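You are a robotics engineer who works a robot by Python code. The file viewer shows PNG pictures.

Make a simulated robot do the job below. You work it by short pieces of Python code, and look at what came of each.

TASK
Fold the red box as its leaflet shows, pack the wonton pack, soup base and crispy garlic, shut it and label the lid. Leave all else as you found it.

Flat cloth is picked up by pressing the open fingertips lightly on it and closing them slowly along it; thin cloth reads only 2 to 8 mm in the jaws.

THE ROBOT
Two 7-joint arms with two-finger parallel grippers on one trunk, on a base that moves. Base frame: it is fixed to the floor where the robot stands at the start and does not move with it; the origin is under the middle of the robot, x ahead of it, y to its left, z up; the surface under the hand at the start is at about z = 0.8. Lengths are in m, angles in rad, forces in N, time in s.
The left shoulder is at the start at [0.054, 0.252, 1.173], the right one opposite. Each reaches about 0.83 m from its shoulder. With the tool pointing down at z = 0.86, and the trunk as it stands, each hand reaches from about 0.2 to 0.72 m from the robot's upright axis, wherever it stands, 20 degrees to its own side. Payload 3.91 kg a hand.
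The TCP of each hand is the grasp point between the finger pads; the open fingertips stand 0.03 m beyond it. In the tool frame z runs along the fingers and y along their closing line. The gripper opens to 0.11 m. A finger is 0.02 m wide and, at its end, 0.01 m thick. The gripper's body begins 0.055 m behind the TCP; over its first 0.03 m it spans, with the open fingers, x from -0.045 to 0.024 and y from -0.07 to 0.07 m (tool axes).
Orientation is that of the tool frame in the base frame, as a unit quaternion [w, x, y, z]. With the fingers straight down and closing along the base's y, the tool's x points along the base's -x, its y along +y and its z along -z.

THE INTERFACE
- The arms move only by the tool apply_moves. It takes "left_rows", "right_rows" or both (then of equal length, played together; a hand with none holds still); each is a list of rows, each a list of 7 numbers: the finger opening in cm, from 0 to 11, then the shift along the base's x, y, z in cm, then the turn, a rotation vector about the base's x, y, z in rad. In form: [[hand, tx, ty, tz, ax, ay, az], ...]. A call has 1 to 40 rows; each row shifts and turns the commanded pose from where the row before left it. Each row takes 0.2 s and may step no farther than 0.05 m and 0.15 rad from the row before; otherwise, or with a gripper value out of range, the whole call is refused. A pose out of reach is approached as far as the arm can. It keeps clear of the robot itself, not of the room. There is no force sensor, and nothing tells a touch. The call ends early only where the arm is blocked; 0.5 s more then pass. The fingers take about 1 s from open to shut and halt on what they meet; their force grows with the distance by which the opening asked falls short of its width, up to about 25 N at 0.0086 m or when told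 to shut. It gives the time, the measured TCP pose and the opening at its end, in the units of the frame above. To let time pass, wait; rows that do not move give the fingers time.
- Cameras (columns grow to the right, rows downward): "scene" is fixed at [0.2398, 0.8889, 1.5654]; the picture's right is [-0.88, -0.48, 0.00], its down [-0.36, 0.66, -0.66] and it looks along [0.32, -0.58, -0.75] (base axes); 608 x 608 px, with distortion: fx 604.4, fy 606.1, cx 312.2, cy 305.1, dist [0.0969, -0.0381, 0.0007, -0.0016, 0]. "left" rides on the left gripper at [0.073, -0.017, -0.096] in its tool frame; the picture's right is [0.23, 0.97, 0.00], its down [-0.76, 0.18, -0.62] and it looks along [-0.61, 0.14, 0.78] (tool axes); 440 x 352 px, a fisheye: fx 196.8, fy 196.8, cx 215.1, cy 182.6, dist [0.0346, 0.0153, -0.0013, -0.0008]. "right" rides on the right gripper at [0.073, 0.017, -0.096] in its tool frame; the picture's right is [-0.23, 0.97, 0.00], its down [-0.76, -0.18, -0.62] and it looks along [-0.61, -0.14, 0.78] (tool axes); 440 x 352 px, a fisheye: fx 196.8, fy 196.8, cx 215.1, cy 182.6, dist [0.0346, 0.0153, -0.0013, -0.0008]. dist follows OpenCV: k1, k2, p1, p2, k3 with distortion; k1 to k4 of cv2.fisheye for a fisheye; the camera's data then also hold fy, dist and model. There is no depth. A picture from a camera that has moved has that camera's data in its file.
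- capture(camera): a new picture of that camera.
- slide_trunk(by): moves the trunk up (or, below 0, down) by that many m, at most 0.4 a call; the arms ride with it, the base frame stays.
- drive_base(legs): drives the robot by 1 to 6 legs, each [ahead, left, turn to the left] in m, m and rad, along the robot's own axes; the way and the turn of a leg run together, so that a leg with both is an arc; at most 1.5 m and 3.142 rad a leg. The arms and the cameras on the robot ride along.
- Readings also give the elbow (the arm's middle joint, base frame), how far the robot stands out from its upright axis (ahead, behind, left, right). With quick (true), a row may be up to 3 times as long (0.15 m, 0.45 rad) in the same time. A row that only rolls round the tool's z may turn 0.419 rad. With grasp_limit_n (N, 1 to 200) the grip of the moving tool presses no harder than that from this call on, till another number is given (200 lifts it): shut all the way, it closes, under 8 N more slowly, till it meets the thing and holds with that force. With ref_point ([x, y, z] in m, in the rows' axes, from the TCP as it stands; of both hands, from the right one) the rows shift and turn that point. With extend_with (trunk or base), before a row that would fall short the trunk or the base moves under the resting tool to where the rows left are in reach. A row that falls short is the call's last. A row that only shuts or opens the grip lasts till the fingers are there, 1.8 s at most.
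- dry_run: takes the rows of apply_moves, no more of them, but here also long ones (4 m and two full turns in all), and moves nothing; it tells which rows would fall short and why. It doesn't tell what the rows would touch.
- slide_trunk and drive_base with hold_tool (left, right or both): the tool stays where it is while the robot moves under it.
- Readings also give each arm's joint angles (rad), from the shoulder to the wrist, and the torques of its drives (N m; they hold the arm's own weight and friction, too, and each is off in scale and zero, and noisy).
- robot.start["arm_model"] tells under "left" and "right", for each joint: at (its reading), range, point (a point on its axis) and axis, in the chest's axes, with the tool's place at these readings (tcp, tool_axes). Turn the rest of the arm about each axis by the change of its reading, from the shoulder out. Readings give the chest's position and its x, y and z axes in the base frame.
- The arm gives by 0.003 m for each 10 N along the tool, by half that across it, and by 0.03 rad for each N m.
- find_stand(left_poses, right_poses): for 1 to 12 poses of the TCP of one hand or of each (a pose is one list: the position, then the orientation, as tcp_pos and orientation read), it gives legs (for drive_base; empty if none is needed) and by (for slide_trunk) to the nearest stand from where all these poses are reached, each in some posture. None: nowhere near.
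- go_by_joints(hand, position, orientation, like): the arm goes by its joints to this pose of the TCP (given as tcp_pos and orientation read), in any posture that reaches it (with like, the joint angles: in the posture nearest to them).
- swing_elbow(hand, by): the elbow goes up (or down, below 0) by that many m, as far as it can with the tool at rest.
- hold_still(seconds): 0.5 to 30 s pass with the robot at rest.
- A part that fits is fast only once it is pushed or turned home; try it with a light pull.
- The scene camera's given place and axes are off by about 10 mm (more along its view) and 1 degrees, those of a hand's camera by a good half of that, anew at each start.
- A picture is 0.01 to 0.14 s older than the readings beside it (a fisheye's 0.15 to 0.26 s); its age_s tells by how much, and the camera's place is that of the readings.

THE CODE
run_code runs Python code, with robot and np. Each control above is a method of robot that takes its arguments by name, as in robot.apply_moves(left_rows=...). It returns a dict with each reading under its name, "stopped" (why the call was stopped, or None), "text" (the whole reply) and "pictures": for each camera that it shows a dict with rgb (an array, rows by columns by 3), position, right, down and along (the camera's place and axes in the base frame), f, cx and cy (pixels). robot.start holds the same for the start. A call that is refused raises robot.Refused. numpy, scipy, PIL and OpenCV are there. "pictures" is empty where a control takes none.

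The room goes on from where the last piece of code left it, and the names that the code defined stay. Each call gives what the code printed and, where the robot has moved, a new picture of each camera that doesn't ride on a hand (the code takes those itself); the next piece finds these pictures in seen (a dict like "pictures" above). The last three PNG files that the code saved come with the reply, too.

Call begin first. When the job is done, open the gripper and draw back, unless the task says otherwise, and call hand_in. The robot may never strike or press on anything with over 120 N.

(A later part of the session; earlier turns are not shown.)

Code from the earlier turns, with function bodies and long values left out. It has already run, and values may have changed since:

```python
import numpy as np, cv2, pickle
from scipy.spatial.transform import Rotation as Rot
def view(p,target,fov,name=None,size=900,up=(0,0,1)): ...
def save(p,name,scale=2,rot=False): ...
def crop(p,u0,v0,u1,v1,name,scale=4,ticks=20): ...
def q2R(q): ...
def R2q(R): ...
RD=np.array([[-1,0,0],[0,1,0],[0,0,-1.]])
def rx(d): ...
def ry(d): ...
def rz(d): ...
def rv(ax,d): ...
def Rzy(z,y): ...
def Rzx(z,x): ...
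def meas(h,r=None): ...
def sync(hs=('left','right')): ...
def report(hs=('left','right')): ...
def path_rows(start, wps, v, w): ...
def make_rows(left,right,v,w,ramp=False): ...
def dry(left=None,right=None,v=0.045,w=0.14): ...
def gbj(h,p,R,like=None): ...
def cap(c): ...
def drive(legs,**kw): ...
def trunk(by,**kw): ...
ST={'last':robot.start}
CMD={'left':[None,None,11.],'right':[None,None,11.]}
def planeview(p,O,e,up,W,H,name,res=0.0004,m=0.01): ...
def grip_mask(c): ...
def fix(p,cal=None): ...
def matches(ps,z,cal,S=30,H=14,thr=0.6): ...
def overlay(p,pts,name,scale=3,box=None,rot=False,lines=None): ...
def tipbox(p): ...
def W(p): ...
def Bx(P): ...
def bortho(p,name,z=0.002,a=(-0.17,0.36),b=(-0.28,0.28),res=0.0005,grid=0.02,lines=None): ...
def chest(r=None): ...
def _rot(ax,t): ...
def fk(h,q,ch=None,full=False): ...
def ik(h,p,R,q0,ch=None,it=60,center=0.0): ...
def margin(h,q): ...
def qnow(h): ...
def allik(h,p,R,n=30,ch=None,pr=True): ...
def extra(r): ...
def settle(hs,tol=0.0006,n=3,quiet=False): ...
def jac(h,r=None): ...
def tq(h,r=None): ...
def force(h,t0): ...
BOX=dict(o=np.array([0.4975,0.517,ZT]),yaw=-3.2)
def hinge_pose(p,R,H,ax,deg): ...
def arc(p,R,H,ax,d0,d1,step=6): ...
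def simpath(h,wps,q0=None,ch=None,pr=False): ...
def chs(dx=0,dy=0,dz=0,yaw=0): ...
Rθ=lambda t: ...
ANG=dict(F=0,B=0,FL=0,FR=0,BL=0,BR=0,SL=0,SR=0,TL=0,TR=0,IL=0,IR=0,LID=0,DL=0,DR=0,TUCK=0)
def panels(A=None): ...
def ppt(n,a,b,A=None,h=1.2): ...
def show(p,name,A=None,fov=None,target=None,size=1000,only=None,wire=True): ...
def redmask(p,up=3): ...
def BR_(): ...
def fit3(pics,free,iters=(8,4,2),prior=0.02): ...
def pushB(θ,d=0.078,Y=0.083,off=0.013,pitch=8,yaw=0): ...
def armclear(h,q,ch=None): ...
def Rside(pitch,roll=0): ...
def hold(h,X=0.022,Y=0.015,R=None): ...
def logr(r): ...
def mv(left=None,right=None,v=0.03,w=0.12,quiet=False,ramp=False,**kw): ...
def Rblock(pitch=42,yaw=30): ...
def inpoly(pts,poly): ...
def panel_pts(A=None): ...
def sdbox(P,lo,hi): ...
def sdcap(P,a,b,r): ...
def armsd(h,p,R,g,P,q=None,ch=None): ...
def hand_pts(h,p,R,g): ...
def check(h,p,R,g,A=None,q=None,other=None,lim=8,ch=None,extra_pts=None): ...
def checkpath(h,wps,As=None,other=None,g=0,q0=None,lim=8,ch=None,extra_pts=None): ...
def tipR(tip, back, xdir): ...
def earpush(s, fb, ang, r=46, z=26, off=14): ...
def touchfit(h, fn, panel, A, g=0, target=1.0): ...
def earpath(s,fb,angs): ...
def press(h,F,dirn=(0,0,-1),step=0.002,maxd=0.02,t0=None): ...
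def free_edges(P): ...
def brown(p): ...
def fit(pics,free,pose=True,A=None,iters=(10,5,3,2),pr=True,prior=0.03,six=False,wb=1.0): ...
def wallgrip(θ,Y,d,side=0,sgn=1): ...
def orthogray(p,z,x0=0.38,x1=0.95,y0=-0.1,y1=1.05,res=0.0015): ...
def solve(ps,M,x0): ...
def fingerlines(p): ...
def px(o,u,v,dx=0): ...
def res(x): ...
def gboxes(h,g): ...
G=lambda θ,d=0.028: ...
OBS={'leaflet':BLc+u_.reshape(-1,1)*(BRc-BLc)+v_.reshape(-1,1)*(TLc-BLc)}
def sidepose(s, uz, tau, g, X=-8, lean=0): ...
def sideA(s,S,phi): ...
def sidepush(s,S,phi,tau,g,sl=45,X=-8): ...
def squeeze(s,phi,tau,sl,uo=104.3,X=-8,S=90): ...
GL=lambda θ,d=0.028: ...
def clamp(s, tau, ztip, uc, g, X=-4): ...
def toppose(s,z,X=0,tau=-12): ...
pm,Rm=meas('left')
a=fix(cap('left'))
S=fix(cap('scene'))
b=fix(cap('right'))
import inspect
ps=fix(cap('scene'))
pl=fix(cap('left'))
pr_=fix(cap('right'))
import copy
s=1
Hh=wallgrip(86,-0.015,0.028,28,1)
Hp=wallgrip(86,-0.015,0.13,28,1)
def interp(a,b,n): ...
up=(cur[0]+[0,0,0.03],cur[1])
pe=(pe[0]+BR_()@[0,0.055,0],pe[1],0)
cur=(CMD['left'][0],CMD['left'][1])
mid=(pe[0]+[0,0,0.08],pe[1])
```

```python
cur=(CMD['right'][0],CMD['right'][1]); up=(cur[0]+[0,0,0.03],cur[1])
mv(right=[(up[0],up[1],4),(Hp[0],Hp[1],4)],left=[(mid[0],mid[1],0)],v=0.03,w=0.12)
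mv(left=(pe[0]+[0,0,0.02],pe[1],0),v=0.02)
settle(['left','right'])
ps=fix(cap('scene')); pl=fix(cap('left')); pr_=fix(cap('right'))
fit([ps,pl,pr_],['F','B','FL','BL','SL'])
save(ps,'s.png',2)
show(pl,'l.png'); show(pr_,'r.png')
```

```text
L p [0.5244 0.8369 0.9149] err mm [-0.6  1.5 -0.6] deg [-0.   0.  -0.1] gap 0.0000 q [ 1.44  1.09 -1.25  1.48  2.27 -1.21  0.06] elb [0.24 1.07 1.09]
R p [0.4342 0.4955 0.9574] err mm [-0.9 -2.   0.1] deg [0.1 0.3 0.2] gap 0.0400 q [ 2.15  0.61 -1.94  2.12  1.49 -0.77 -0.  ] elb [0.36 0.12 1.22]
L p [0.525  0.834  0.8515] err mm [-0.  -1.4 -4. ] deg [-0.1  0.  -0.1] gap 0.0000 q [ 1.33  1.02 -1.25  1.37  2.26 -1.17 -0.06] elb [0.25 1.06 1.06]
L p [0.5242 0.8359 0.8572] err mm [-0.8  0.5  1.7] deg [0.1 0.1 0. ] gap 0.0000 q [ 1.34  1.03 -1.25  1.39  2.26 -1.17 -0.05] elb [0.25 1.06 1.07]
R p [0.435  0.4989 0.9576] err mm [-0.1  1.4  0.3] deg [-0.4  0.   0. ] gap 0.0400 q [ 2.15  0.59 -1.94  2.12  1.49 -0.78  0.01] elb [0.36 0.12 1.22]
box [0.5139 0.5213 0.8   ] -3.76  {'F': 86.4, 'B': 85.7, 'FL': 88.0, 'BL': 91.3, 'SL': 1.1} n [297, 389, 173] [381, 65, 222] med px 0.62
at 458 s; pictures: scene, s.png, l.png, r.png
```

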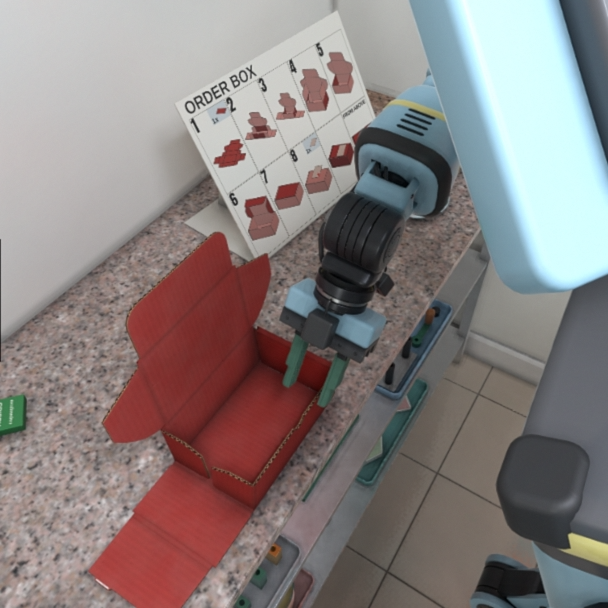

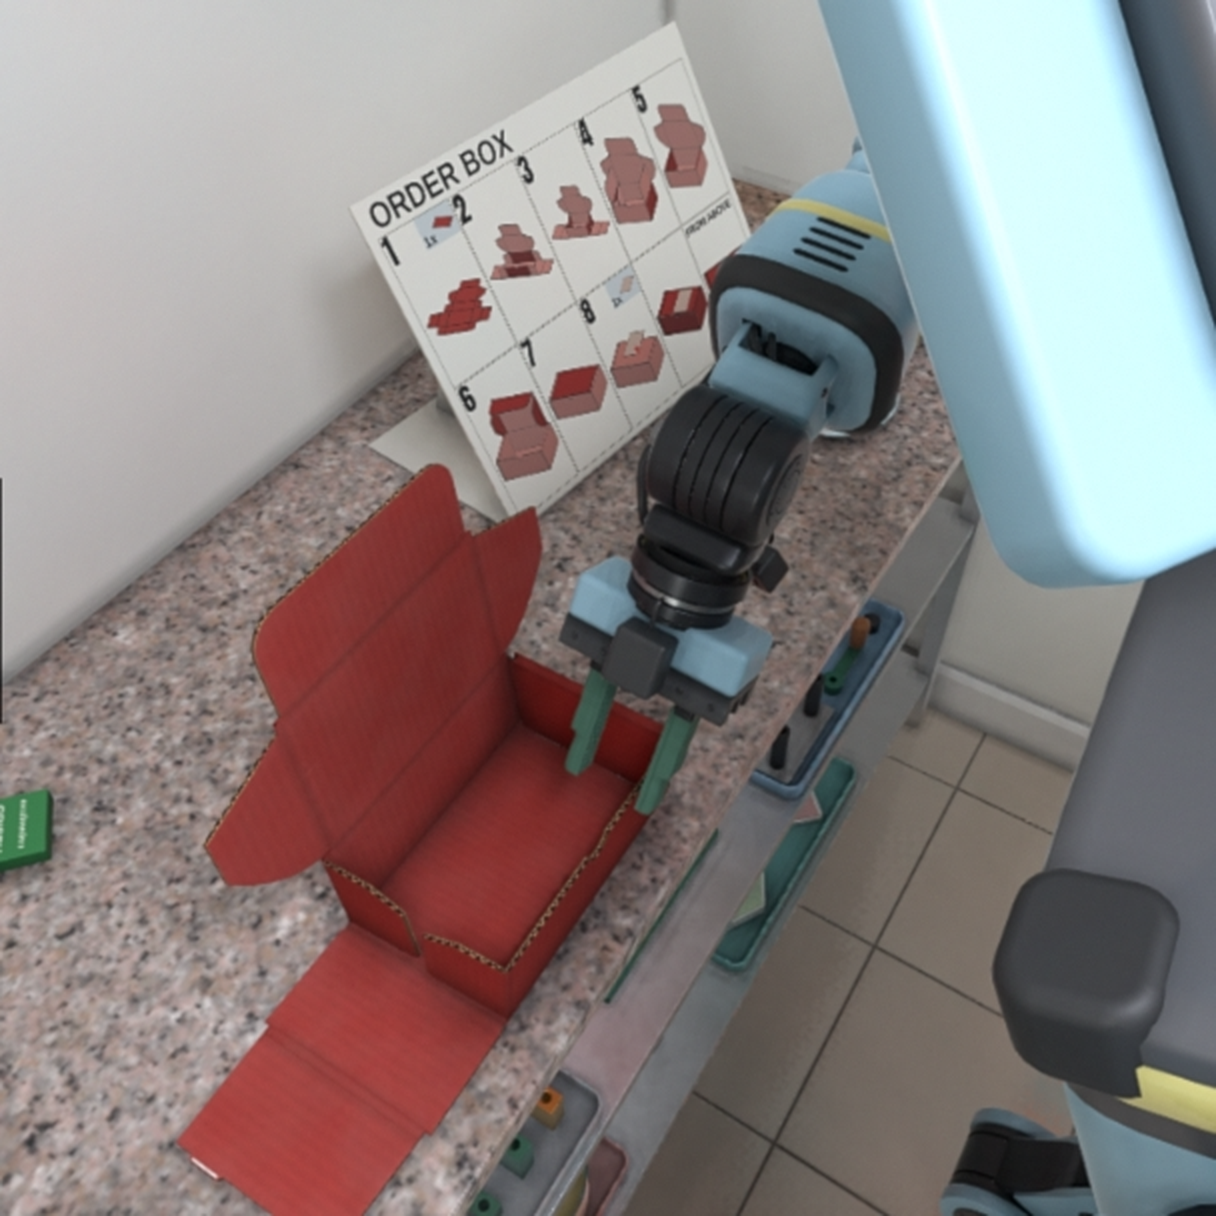

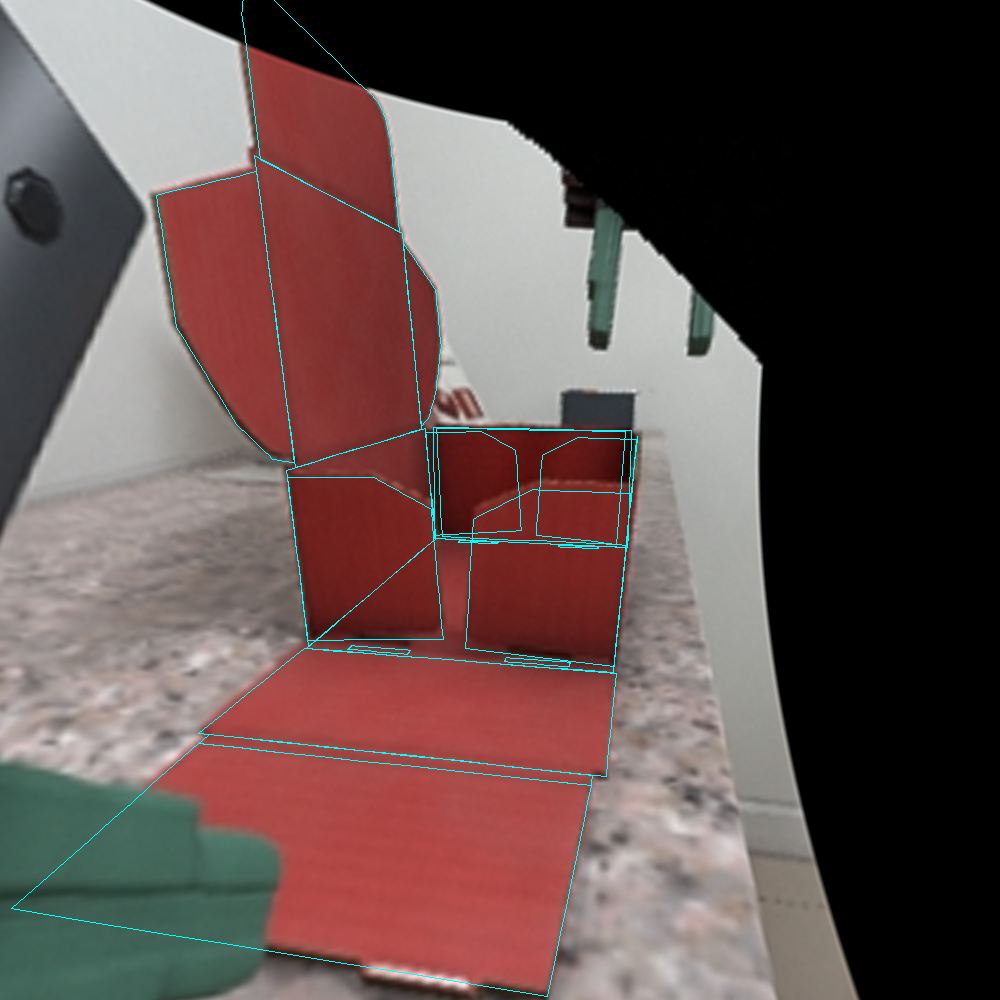

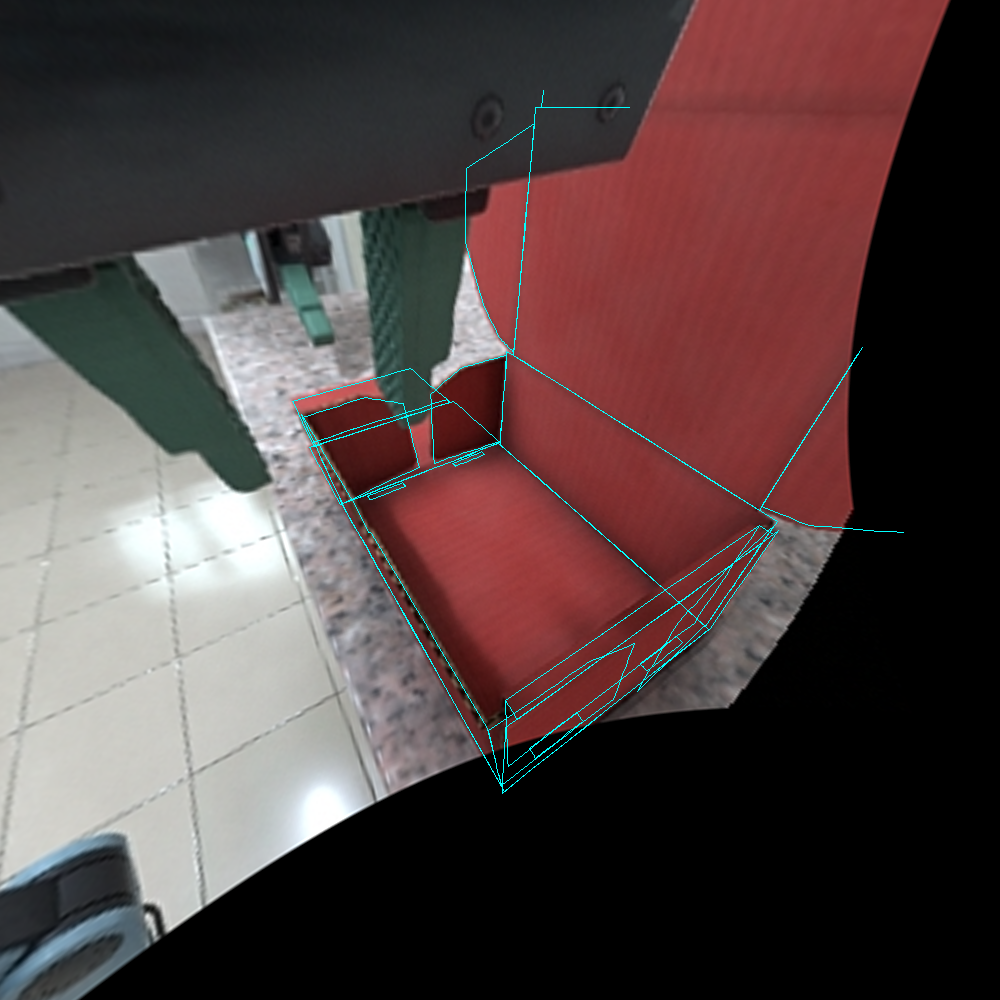

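```python
Hh=wallgrip(86.5,-0.015,0.028,28,1); Hp=wallgrip(86.5,-0.015,0.13,28,1)
mv(right=[(Hp[0],Hp[1],4),(Hh[0],Hh[1],4)],v=0.02,quiet=True); settle('right')
mv(right=(None,None,0,1)); mv(right=(None,None,0,3))
BOX0=copy.deepcopy(BOX); H0=(CMD['right'][0].copy(),CMD['right'][1].copy())
piv=W([0,-0.1033,0]); axX=BR_()@[1,0,0]
# model check of tipped state
Q=rv(axX,11); BOX['o']=piv+Q@(BOX0['o']-piv); BOX['roll']=11
Ht=hinge_pose(H0[0],H0[1],piv,axX,11)
print('tip of left panel',ppt('IL',0,261).round(3)); checkpath('right',[Ht],g=0.3,extra_pts=OBS)
BOX.update(copy.deepcopy(BOX0))
t_r=tq('right')
mv(right=arc(H0[0],H0[1],piv,axX,0,11,2),v=0.01,w=0.03)
print(force('right',t_r).round(1))
ps=fix(cap('scene')); pl=fix(cap('left')); pr_=fix(cap('right'))
BOX['o']=piv+Q@(BOX0['o']-piv); BOX['roll']=11
fit([ps,pl],['F','B','SL'],six=True); print('tip',ppt('IL',0,261).round(3),ppt('IL',-60,261).round(3),ppt('IL',60,261).round(3))
show(ps,'s.png');show(pl,'l.png')
BOXT=copy.deepcopy(BOX); ANGT=dict(ANG); BOX.update(copy.deepcopy(BOX0))
```

```text
R p [0.4431 0.4972 0.8555] err mm [ 0.3  0.4 -0.1] deg [-0.2  0.2  0.1] gap 0.0400 q [ 1.96  0.54 -2.05  1.98  1.28 -0.65  0.01] elb [0.38 0.14 1.16]
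R p [0.4431 0.4973 0.8556] err mm [0.3 0.5 0. ] deg [-0.2 -0.  -0.2] gap 0.0030 q [ 1.95  0.54 -2.04  1.99  1.27 -0.65  0.03] elb [0.38 0.14 1.16]
R p [0.4431 0.4973 0.8556] err mm [0.3 0.5 0. ] deg [-0.2 -0.  -0.2] gap 0.0029 q [ 1.95  0.54 -2.04  1.99  1.27 -0.65  0.03] elb [0.38 0.14 1.16]
tip of left panel [0.53  0.774 0.874]
0 q [ 1.8  0.7 -1.8  2.   1.3 -0.6 -0.2] m 0.48  ['F/tip+ 1', 'F/tip- 2', 'F/fin+ 1', 'F/fin- 2']
R p [0.4433 0.4848 0.8682] err mm [ 1.3 -0.1 -0.5] deg [-0.4 -0.2 -0.2] gap 0.0029 q [ 1.91  0.67 -2.03  2.03  1.3  -0.48 -0.1 ] elb [0.35 0.1  1.15]
[ 0.3 -2.5  2.5]
box [0.5138 0.5187 0.818 ] -3.82 (np.float64(-0.2), np.float64(10.8)) {'F': 86.6, 'B': 85.5, 'SL': 0.2} n [271, 330] [172, 322] med px 0.55
tip [0.531 0.774 0.869] [0.471 0.778 0.868] [0.591 0.77  0.869]
at 466 s; pictures: scene, s.png, l.png
```

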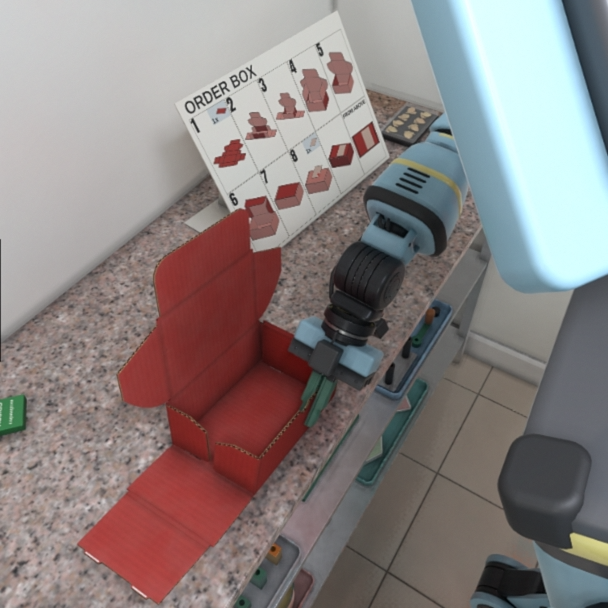

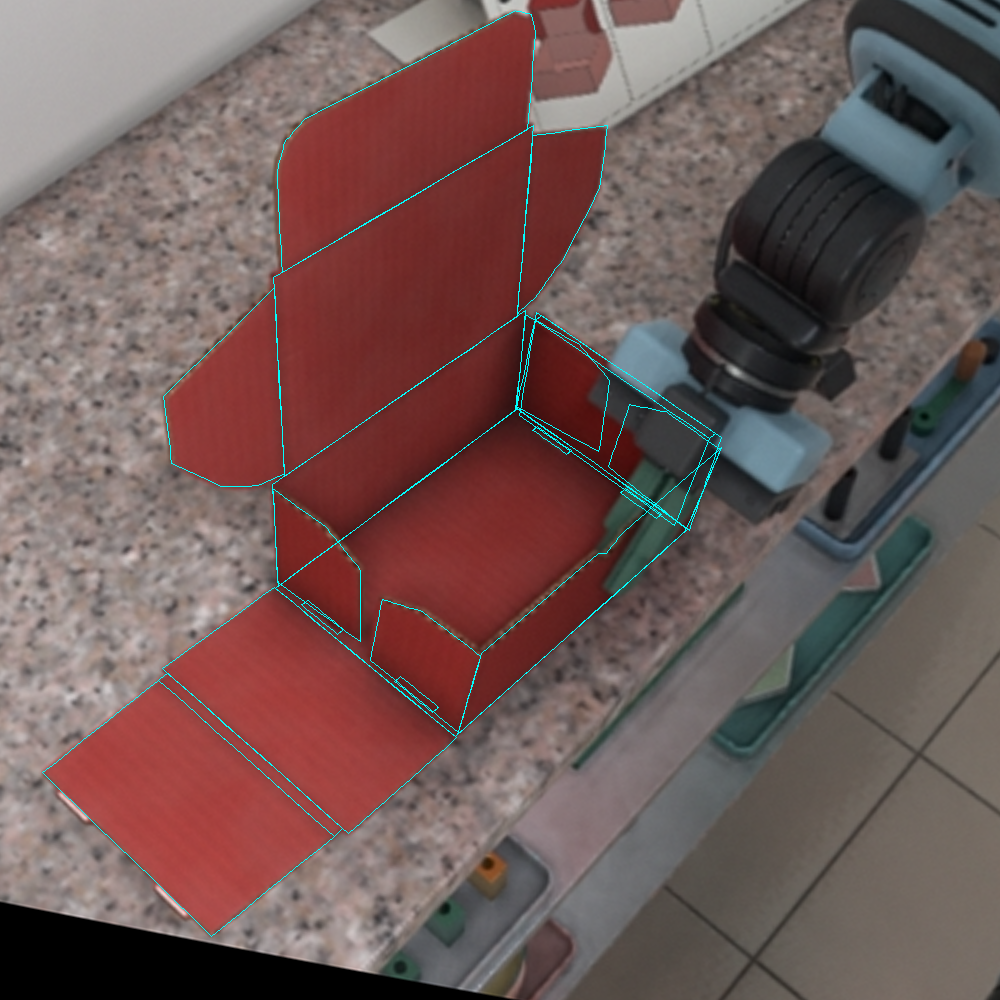

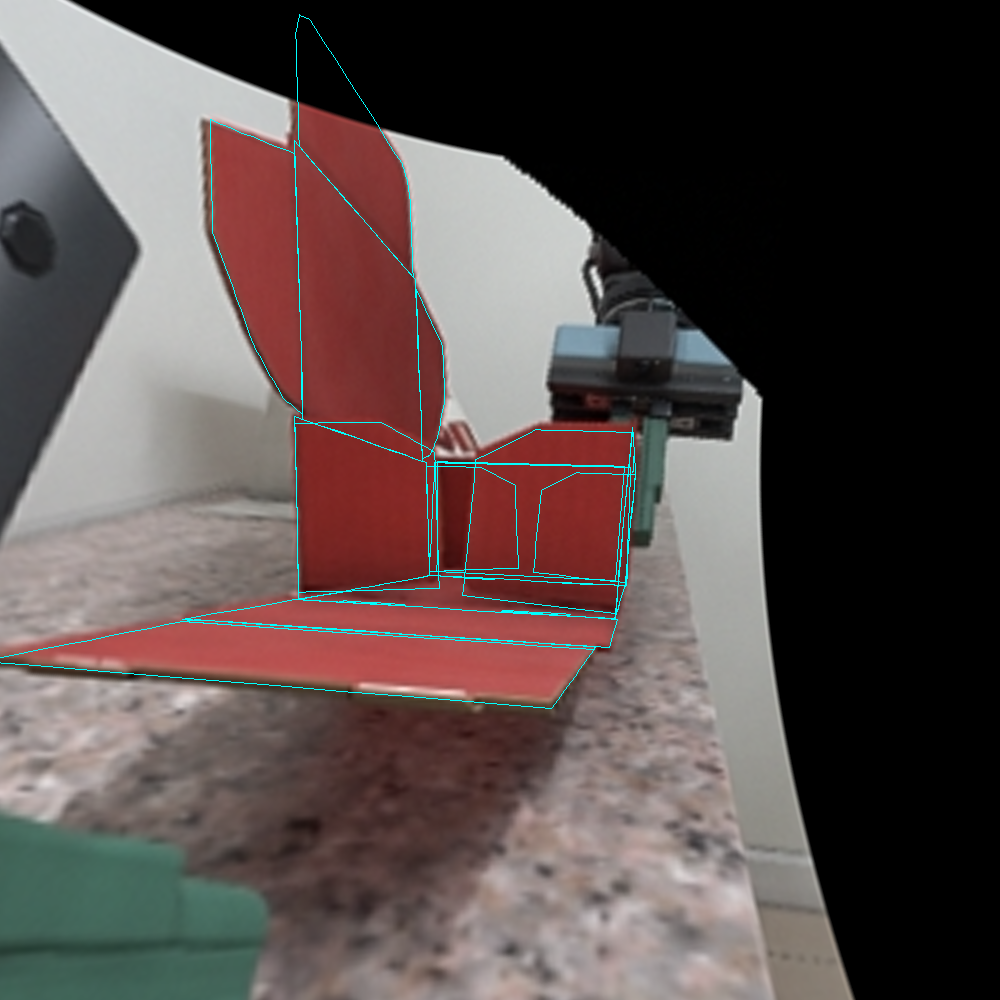

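```python
ANG.update(SL=0)
mv(left=[sidepose(s,(287,23),52,0,X=-12),sidepose(s,(228,22),52,0,X=-12)],v=0.015)
back=[hinge_pose(H0[0],H0[1],piv,axX,d) for d in (9,7,5,3,1.5,0)]
mv(right=back,left=[sidepose(s,(226,24),52,0,X=-12)],v=0.006,w=0.02)
print(force('right',t_r).round(1))
mv(right=(H0[0]-[0,0,0.009],H0[1]),v=0.003); print(force('right',t_r).round(1))
t_l=tq('left')
for a in [(20,8,52,0),(30,12,52,0),(42,16,50,0)]:
    wp,A=sidepush(s,*a,X=-12); print(a,check('left',*wp,A,other=('right',H0[0],H0[1],0.3),extra_pts=OBS))
    mv(left=wp,v=0.007,w=0.05,ramp=True,quiet=True); print(force('right',t_r).round(1))
ps=fix(cap('scene')); pl=fix(cap('left')); pr_=fix(cap('right'))
fit([ps,pr_],['SL','TL','IL'],A=A)
show(ps,'s.png');show(pr_,'r.png')
```

```text
L p [0.5156 0.7766 0.8407] err mm [-3.   0.3  4.2] deg [ 0.   0.2 -0.3] gap 0.0000 q [ 1.32  0.96 -1.29  1.47  2.2  -1.04  0.03] elb [0.26 1.05 1.05]
L p [0.5157 0.7745 0.8409] err mm [-2.7  0.2  2.4] deg [ 0.   0.2 -0.3] gap 0.0000 q [ 1.32  0.96 -1.29  1.48  2.2  -1.04  0.04] elb [0.26 1.05 1.05]
R p [0.4431 0.4955 0.8557] err mm [ 0.3 -1.3  0.1] deg [-0.1  0.1 -0.2] gap 0.0029 q [ 1.94  0.55 -2.03  1.98  1.27 -0.66  0.01] elb [0.37 0.13 1.15]
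[ 1.   0.4 -0.8]
R p [0.4427 0.4954 0.8556] err mm [-0.1 -1.4  9. ] deg [-0.1 -0.3 -0.1] gap 0.0029 q [ 1.93  0.55 -2.03  1.98  1.26 -0.66  0.01] elb [0.38 0.13 1.15]
[-1.8 -3.4 20.5]
(20, 8, 52, 0) ['IL/tip- 5', 'IL/fin- 1']
[-2.8 -3.7 19.3]
(30, 12, 52, 0) ['IL/tip- 3', 'IL/fin- 1']
[-2.8 -3.6 19.4]
(42, 16, 50, 0) ['IL/tip- 1', 'IL/fin- 6']
[-2.2 -2.9 19.4]
box [0.514  0.5207 0.8   ] -4.15  {'SL': 42.9, 'TL': 11.9, 'IL': 3.2} n [268, 101] [207, 276] med px 0.81
at 476 s; pictures: scene, s.png, r.png
```

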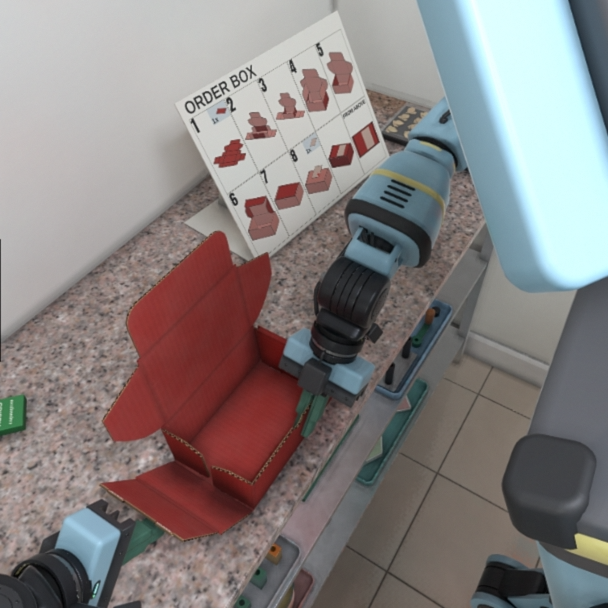

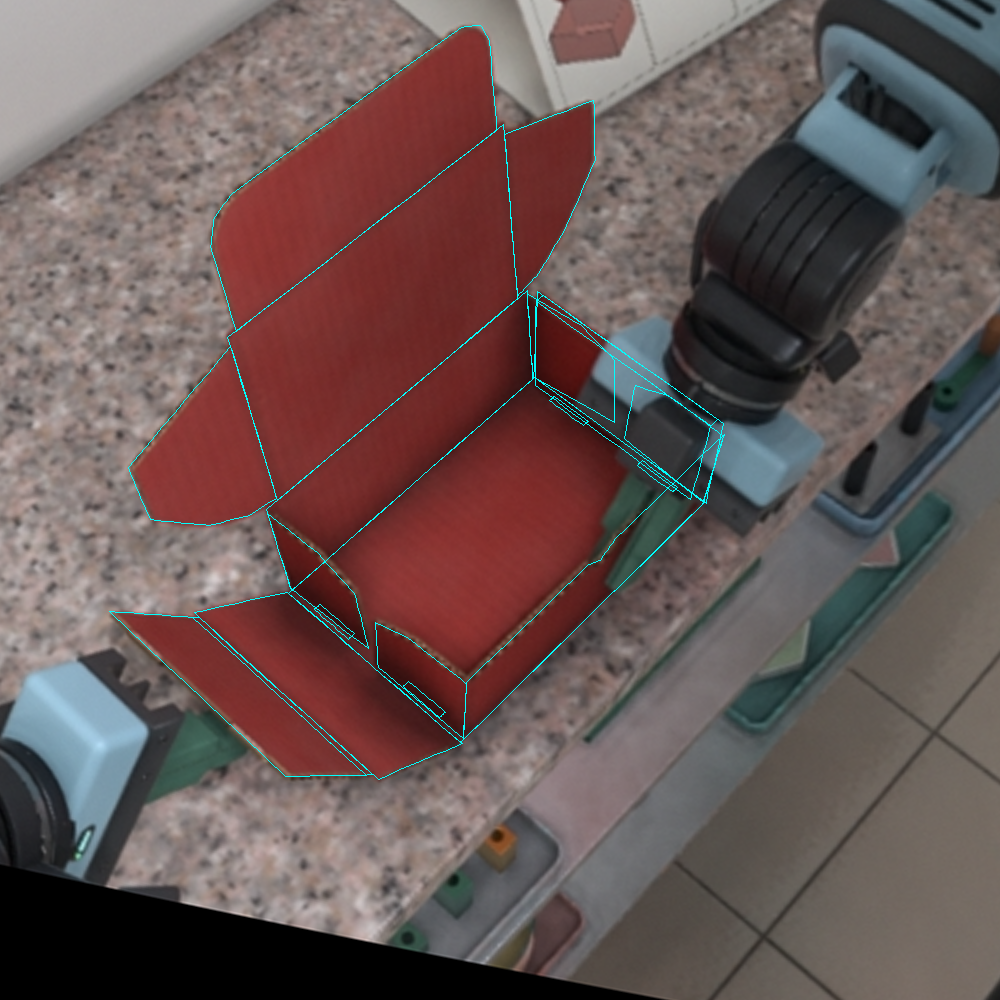

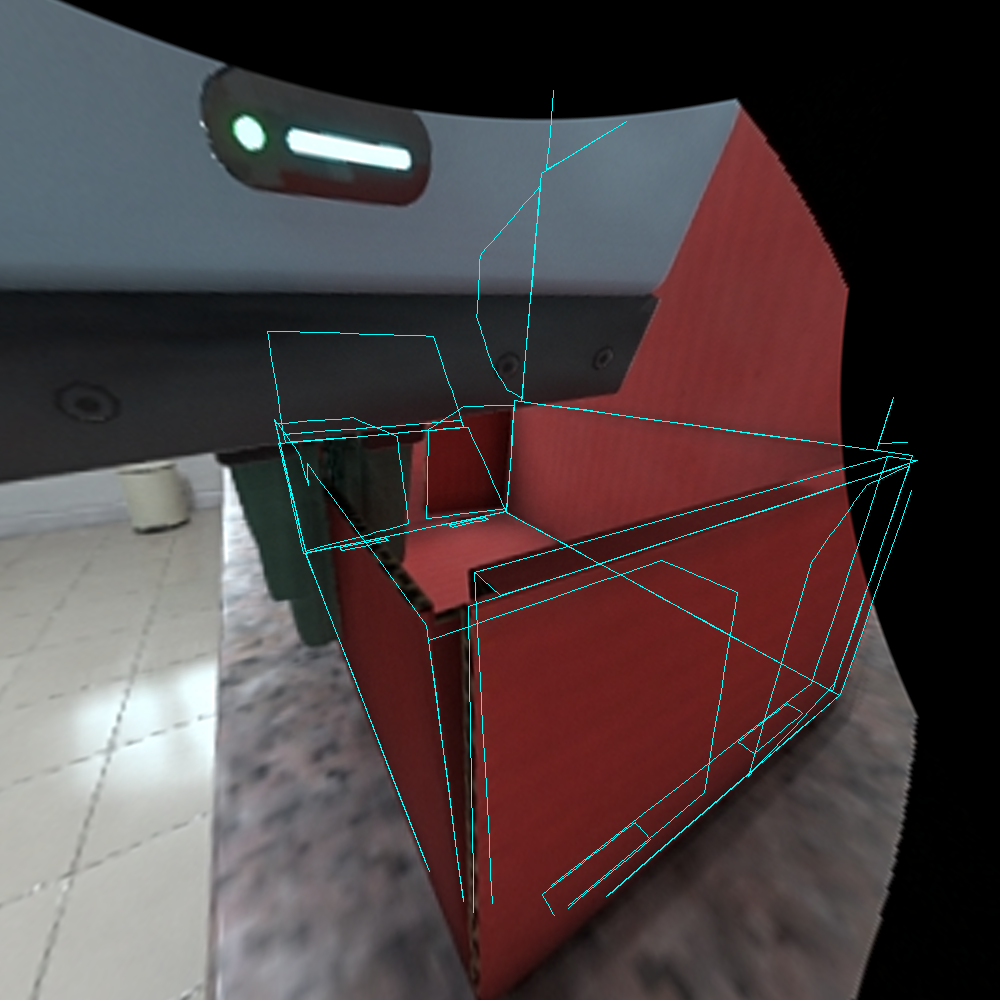

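```python
oth=('right',H0[0],H0[1],0.3)
for a in [(54,18,46,2),(66,20,42,4),(78,22,38,6),(90,15,35,6)]:
    wp,A=sidepush(s,*a,X=-12); c=check('left',*wp,A,other=oth,extra_pts=OBS); print(a,c)
    mv(left=wp,v=0.007,w=0.05,ramp=True,quiet=True); print(force('right',t_r).round(1))
report()
ps=fix(cap('scene')); pl=fix(cap('left')); pr_=fix(cap('right'))
fit([ps,pl],['SL','TL','IL'],A=A)
show(ps,'s.png');show(pl,'l.png')
```

```text
(54, 18, 46, 2) ['IL/tip- 1']
[-3.  -4.7 19.7]
(66, 20, 42, 4) ['IL/tip- 1']
[-2.4 -2.8 18.6]
(78, 22, 38, 6) ['IL/tip- 1']
[-2.  -3.2 19.4]
(90, 15, 35, 6) ['IL/tip- 1']
[-2.4 -4.3 19.1]
L p [0.5097 0.66   0.9355] err mm [-2.4 -0.4  1.4] deg [-0.   0.3  0.2] gap 0.0598 q [ 1.7   0.81 -1.46  1.8   1.78 -1.05  0.8 ] elb [0.32 1.   1.11]
R p [0.4429 0.4956 0.8556] err mm [ 0.1 -1.2  9. ] deg [-0.  -0.4 -0.1] gap 0.0029 q [ 1.94  0.55 -2.03  1.98  1.26 -0.66  0.02] elb [0.37 0.13 1.15]
box [0.5146 0.5204 0.8   ] -3.95  {'SL': 90.0, 'TL': 19.5, 'IL': -4.7} n [211, 249] [169, 218] med px 0.94
at 481 s; pictures: scene, s.png, l.png
```

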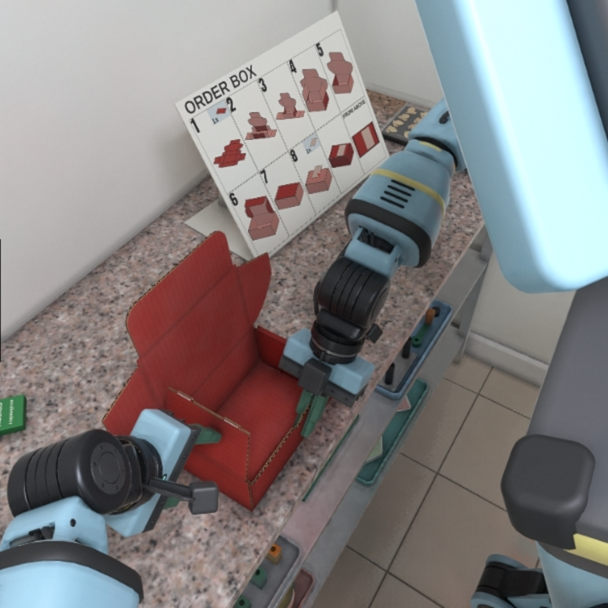

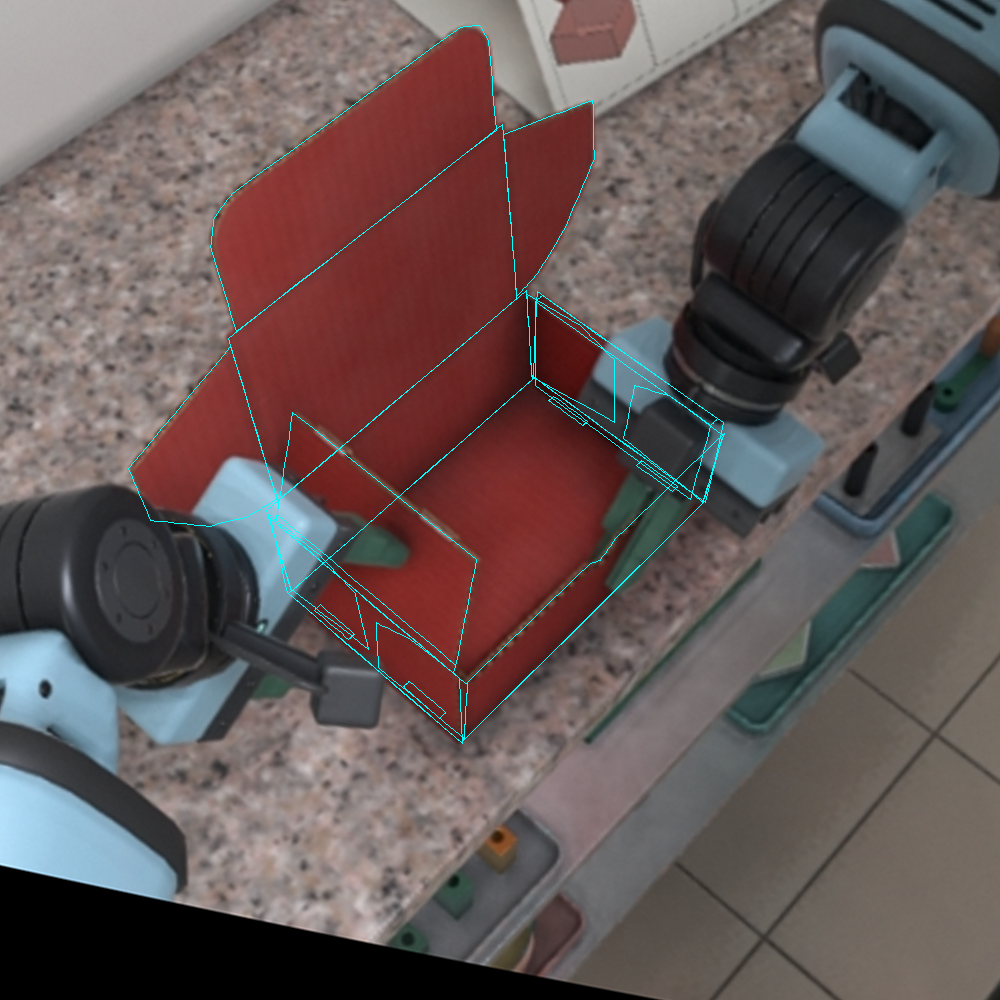

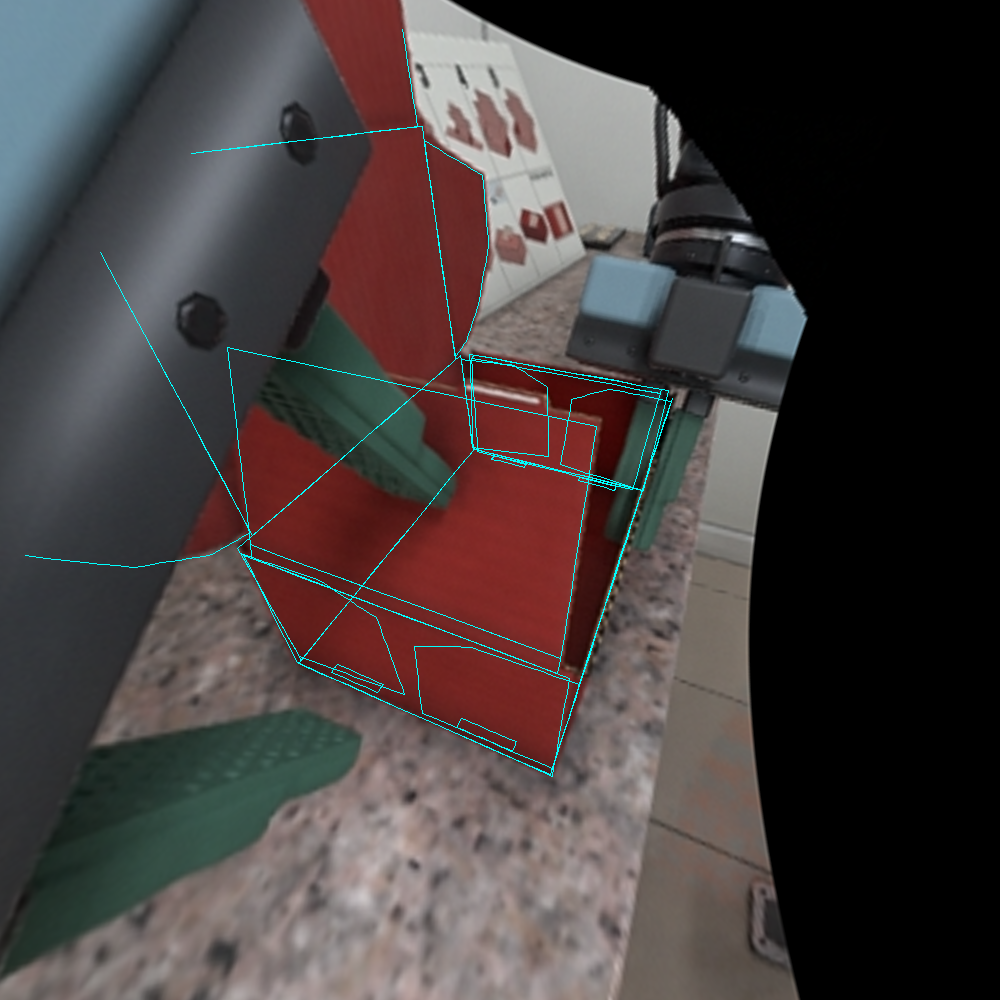

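```python
for a in [(90,28,33,6),(90,42,30,6),(90,56,27,6),(90,70,24,6.2),(90,85,21,6.2)]:
    wp,A=sidepush(s,*a,X=-10); c=check('left',*wp,A,other=oth,extra_pts=OBS); print(a,c)
    mv(left=wp,v=0.007,w=0.05,ramp=True,quiet=True); print(force('right',t_r).round(1))
report()
ps=fix(cap('scene')); pl=fix(cap('left')); pr_=fix(cap('right'))
fit([ps,pl],['SL','TL','IL'],A=A)
show(ps,'s.png');show(pl,'l.png')
for a,uo in [((97,16,44),104.3),((108,8,46),104.3),((120,2,48),104.3),((135,0,52),104.3),((148,0,55),102.8),((160,0,57),102.8),((170,0,58),102.8)]:
    wp,A=squeeze(s,*a,uo=uo); print(a,wp[0].round(3),round(wp[2],2),check('left',*wp,A,other=oth,extra_pts=OBS))
```

```text
(90, 28, 33, 6) ['IL/tip- 1']
[-2.9 -4.5 19.8]
(90, 42, 30, 6) ['IL/tip- 1']
[-1.  -3.3 19.2]
(90, 56, 27, 6) ['IL/tip- 1']
[-2.4 -3.3 18.9]
(90, 70, 24, 6.2) ['IL/tip- 1']
[-2.4 -2.8 19.1]
(90, 85, 21, 6.2) ['IL/tip- 1']
[-0.8 -2.3 17.3]
L p [0.5091 0.6174 0.9084] err mm [-2.2 -1.1  3.9] deg [-0.5 -0.2 -0.1] gap 0.0620 q [ 1.78  0.62 -1.6   1.76  1.58 -1.14  1.04] elb [0.37 0.96 1.12]
R p [0.443  0.4957 0.8556] err mm [ 0.2 -1.1  9. ] deg [-0.  -0.4 -0.1] gap 0.0029 q [ 1.95  0.54 -2.05  1.98  1.26 -0.65  0.02] elb [0.38 0.14 1.16]
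box [0.5149 0.522  0.8   ] -4.15  {'SL': 93.5, 'TL': 81.2, 'IL': -0.7} n [175, 203] [112, 226] med px 0.80
(97, 16, 44) [0.513 0.61  0.901] 5.27 ['FL/tip+ 2', 'SL/tip+ 3', 'TL/tip+ 6', 'IL/tip- 2']
(108, 8, 46) [0.513 0.605 0.896] 5.18 ['FL/tip+ 2', 'SL/tip+ 3', 'TL/tip+ 5', 'IL/tip- 2']
(120, 2, 48) [0.513 0.603 0.888] 4.97 ['FL/tip+ 2', 'SL/tip+ 2', 'TL/tip+ 3', 'IL/tip- 1']
(135, 0, 52) [0.513 0.604 0.876] 4.55 ['FL/tip+ 2', 'SL/tip+ 2', 'SL/fin+ 2', 'TL/tip+ 4', 'TL/fin+ 2', 'IL/tip- 2', 'IL/fin+ 8']
(148, 0, 55) [0.513 0.607 0.865] 3.68 ['FL/tip+ 1', 'FL/fin+ 1', 'BL/tip+ 7', 'SL/tip+ 1', 'SL/fin+ 1', 'TL/fin+ 1', 'IL/tip- 2', 'IL/fin+ 7']
(160, 0, 57) [0.513 0.611 0.857] 2.74 ['FL/tip+ 1', 'FL/fin+ 1', 'BL/tip+ 6', 'BL/fin+ 8', 'SL/tip+ 1', 'SL/fin+ 1', 'TL/fin+ 1', 'IL/tip- 2', 'IL/fin+ 7']
(170, 0, 58) [0.514 0.616 0.853] 1.81 ['FL/tip+ 1', 'FL/fin+ 1', 'BL/tip+ 6', 'BL/fin+ 8', 'SL/tip+ 1', 'SL/fin+ 1', 'TL/fin+ 1', 'IL/tip- 2', 'IL/fin+ 7', 'IL/fin- 7']
at 485 s; pictures: scene, s.png, l.png
```

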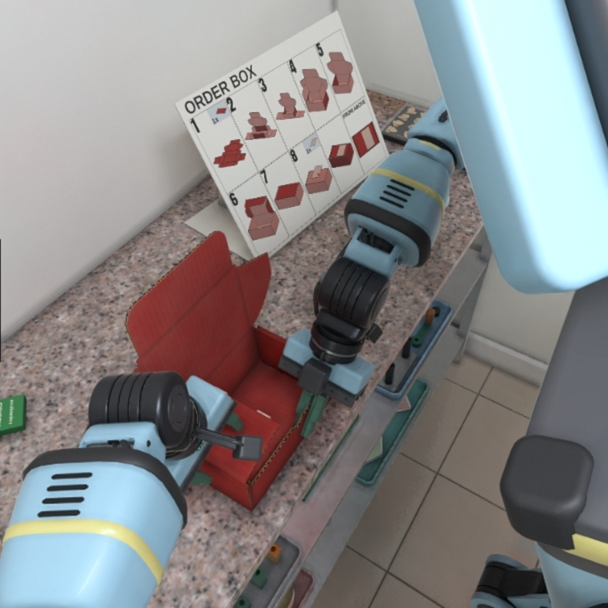

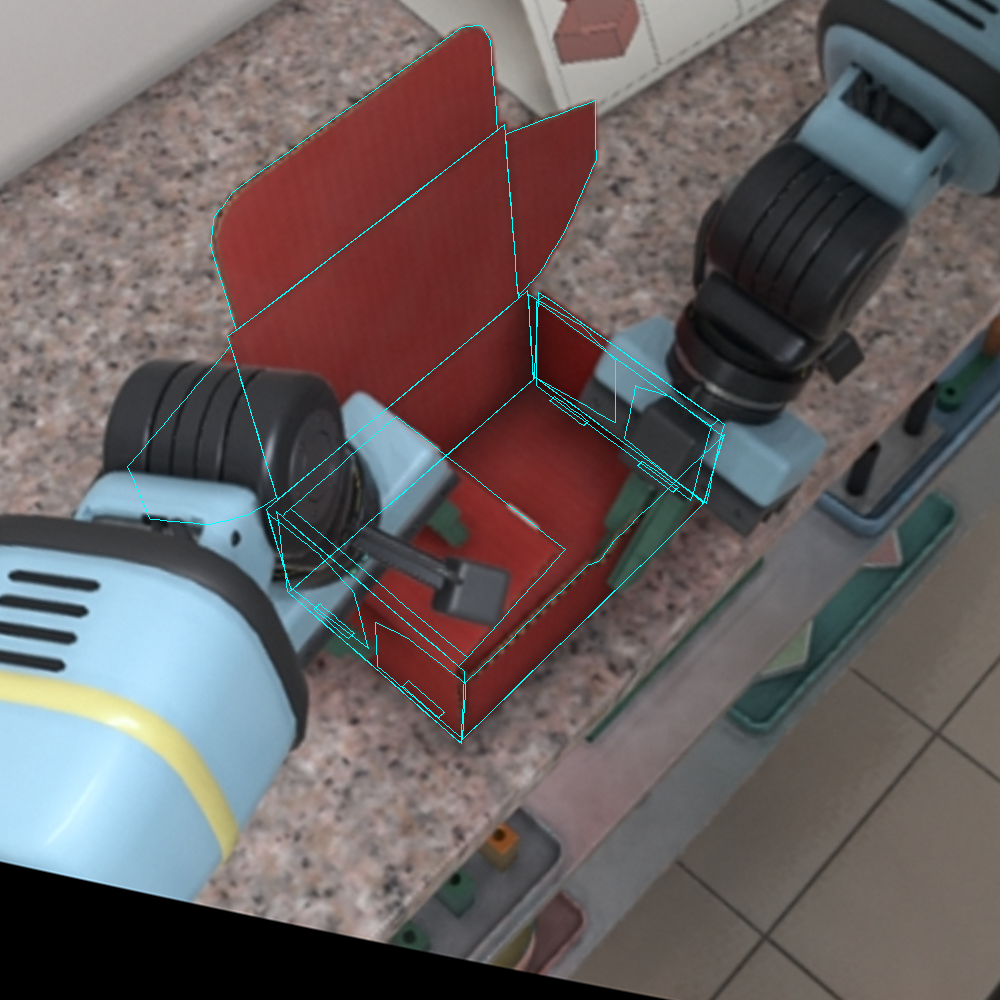

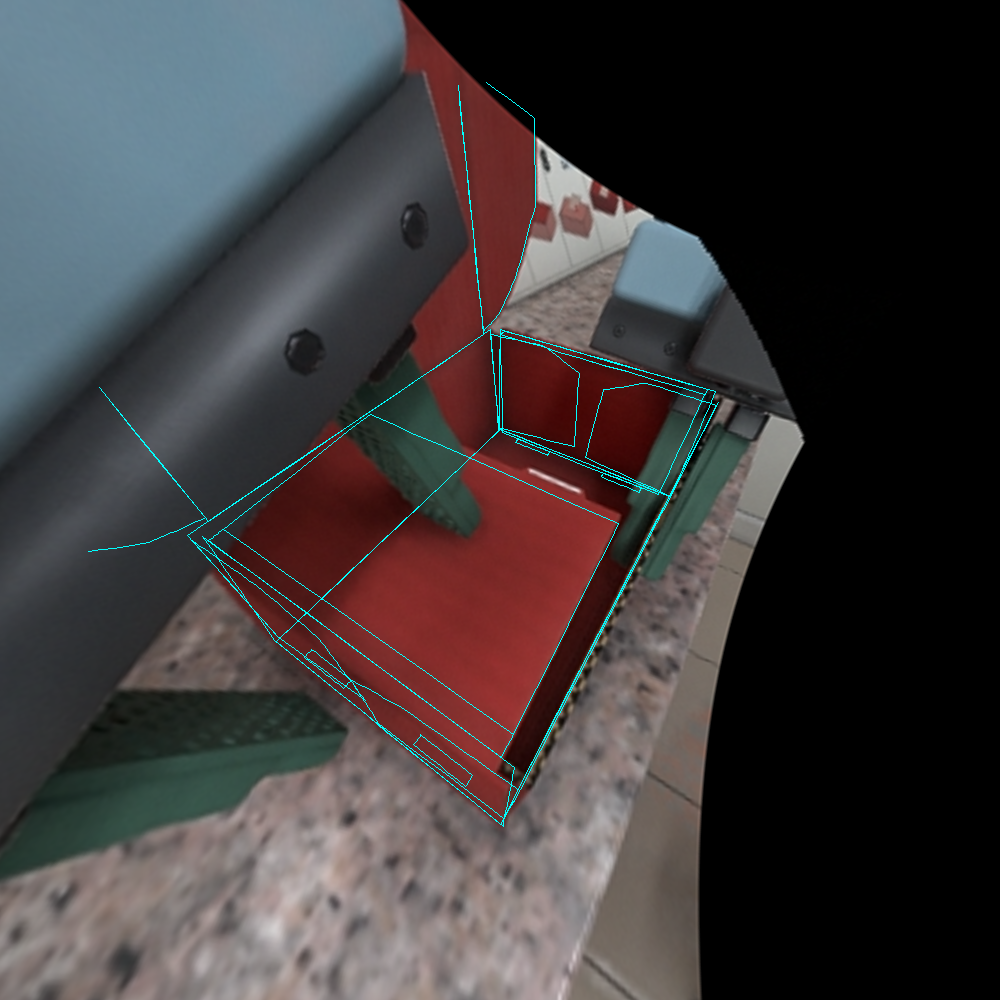

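```python
BOX['o']=np.array([0.5145,0.5210,0.8]); BOX['yaw']=-4.0
for a,uo in [((97,16,44),104.3),((108,8,46),104.3),((120,2,48),104.3),((135,0,52),104.3)]:
    wp,A=squeeze(s,*a,uo=uo); mv(left=wp,v=0.005,w=0.04,ramp=True,quiet=True); print(a,force('right',t_r).round(1),'gap %.1f/%.1f'%(ST['last']['left_gripper opening']*1000 if 'left_gripper opening' in ST['last'] else -1,wp[2]*10))
report()
ps=fix(cap('scene')); pl=fix(cap('left')); pr_=fix(cap('right'))
show(pl,'l.png',A=A,wire=True); show(pl,'l2.png',A=A,wire=False); show(pr_,'r.png',A=A,wire=False,target=W([0,0.08,0.04]),fov=50)
```

```text
(97, 16, 44) [-1.2 -4.3 18. ] gap -1.0/52.7
(108, 8, 46) [-2.3 -3.4 19.3] gap -1.0/51.8
(120, 2, 48) [-1.5 -2.2 17.8] gap -1.0/49.7
(135, 0, 52) [-2.2 -4.5 19. ] gap -1.0/45.5
L p [0.5098 0.6029 0.8796] err mm [-2.4  0.   4. ] deg [-0.1  0.1  0.1] gap 0.0458 q [ 1.86  0.38 -1.74  1.64  1.46 -1.36  1.22] elb [0.4  0.88 1.13]
R p [0.443  0.4958 0.8556] err mm [ 0.2 -1.   9. ] deg [ 0.  -0.5 -0.2] gap 0.0029 q [ 1.95  0.54 -2.05  1.98  1.26 -0.65  0.03] elb [0.38 0.14 1.16]
at 489 s; pictures: scene, l.png, l2.png, r.png
```

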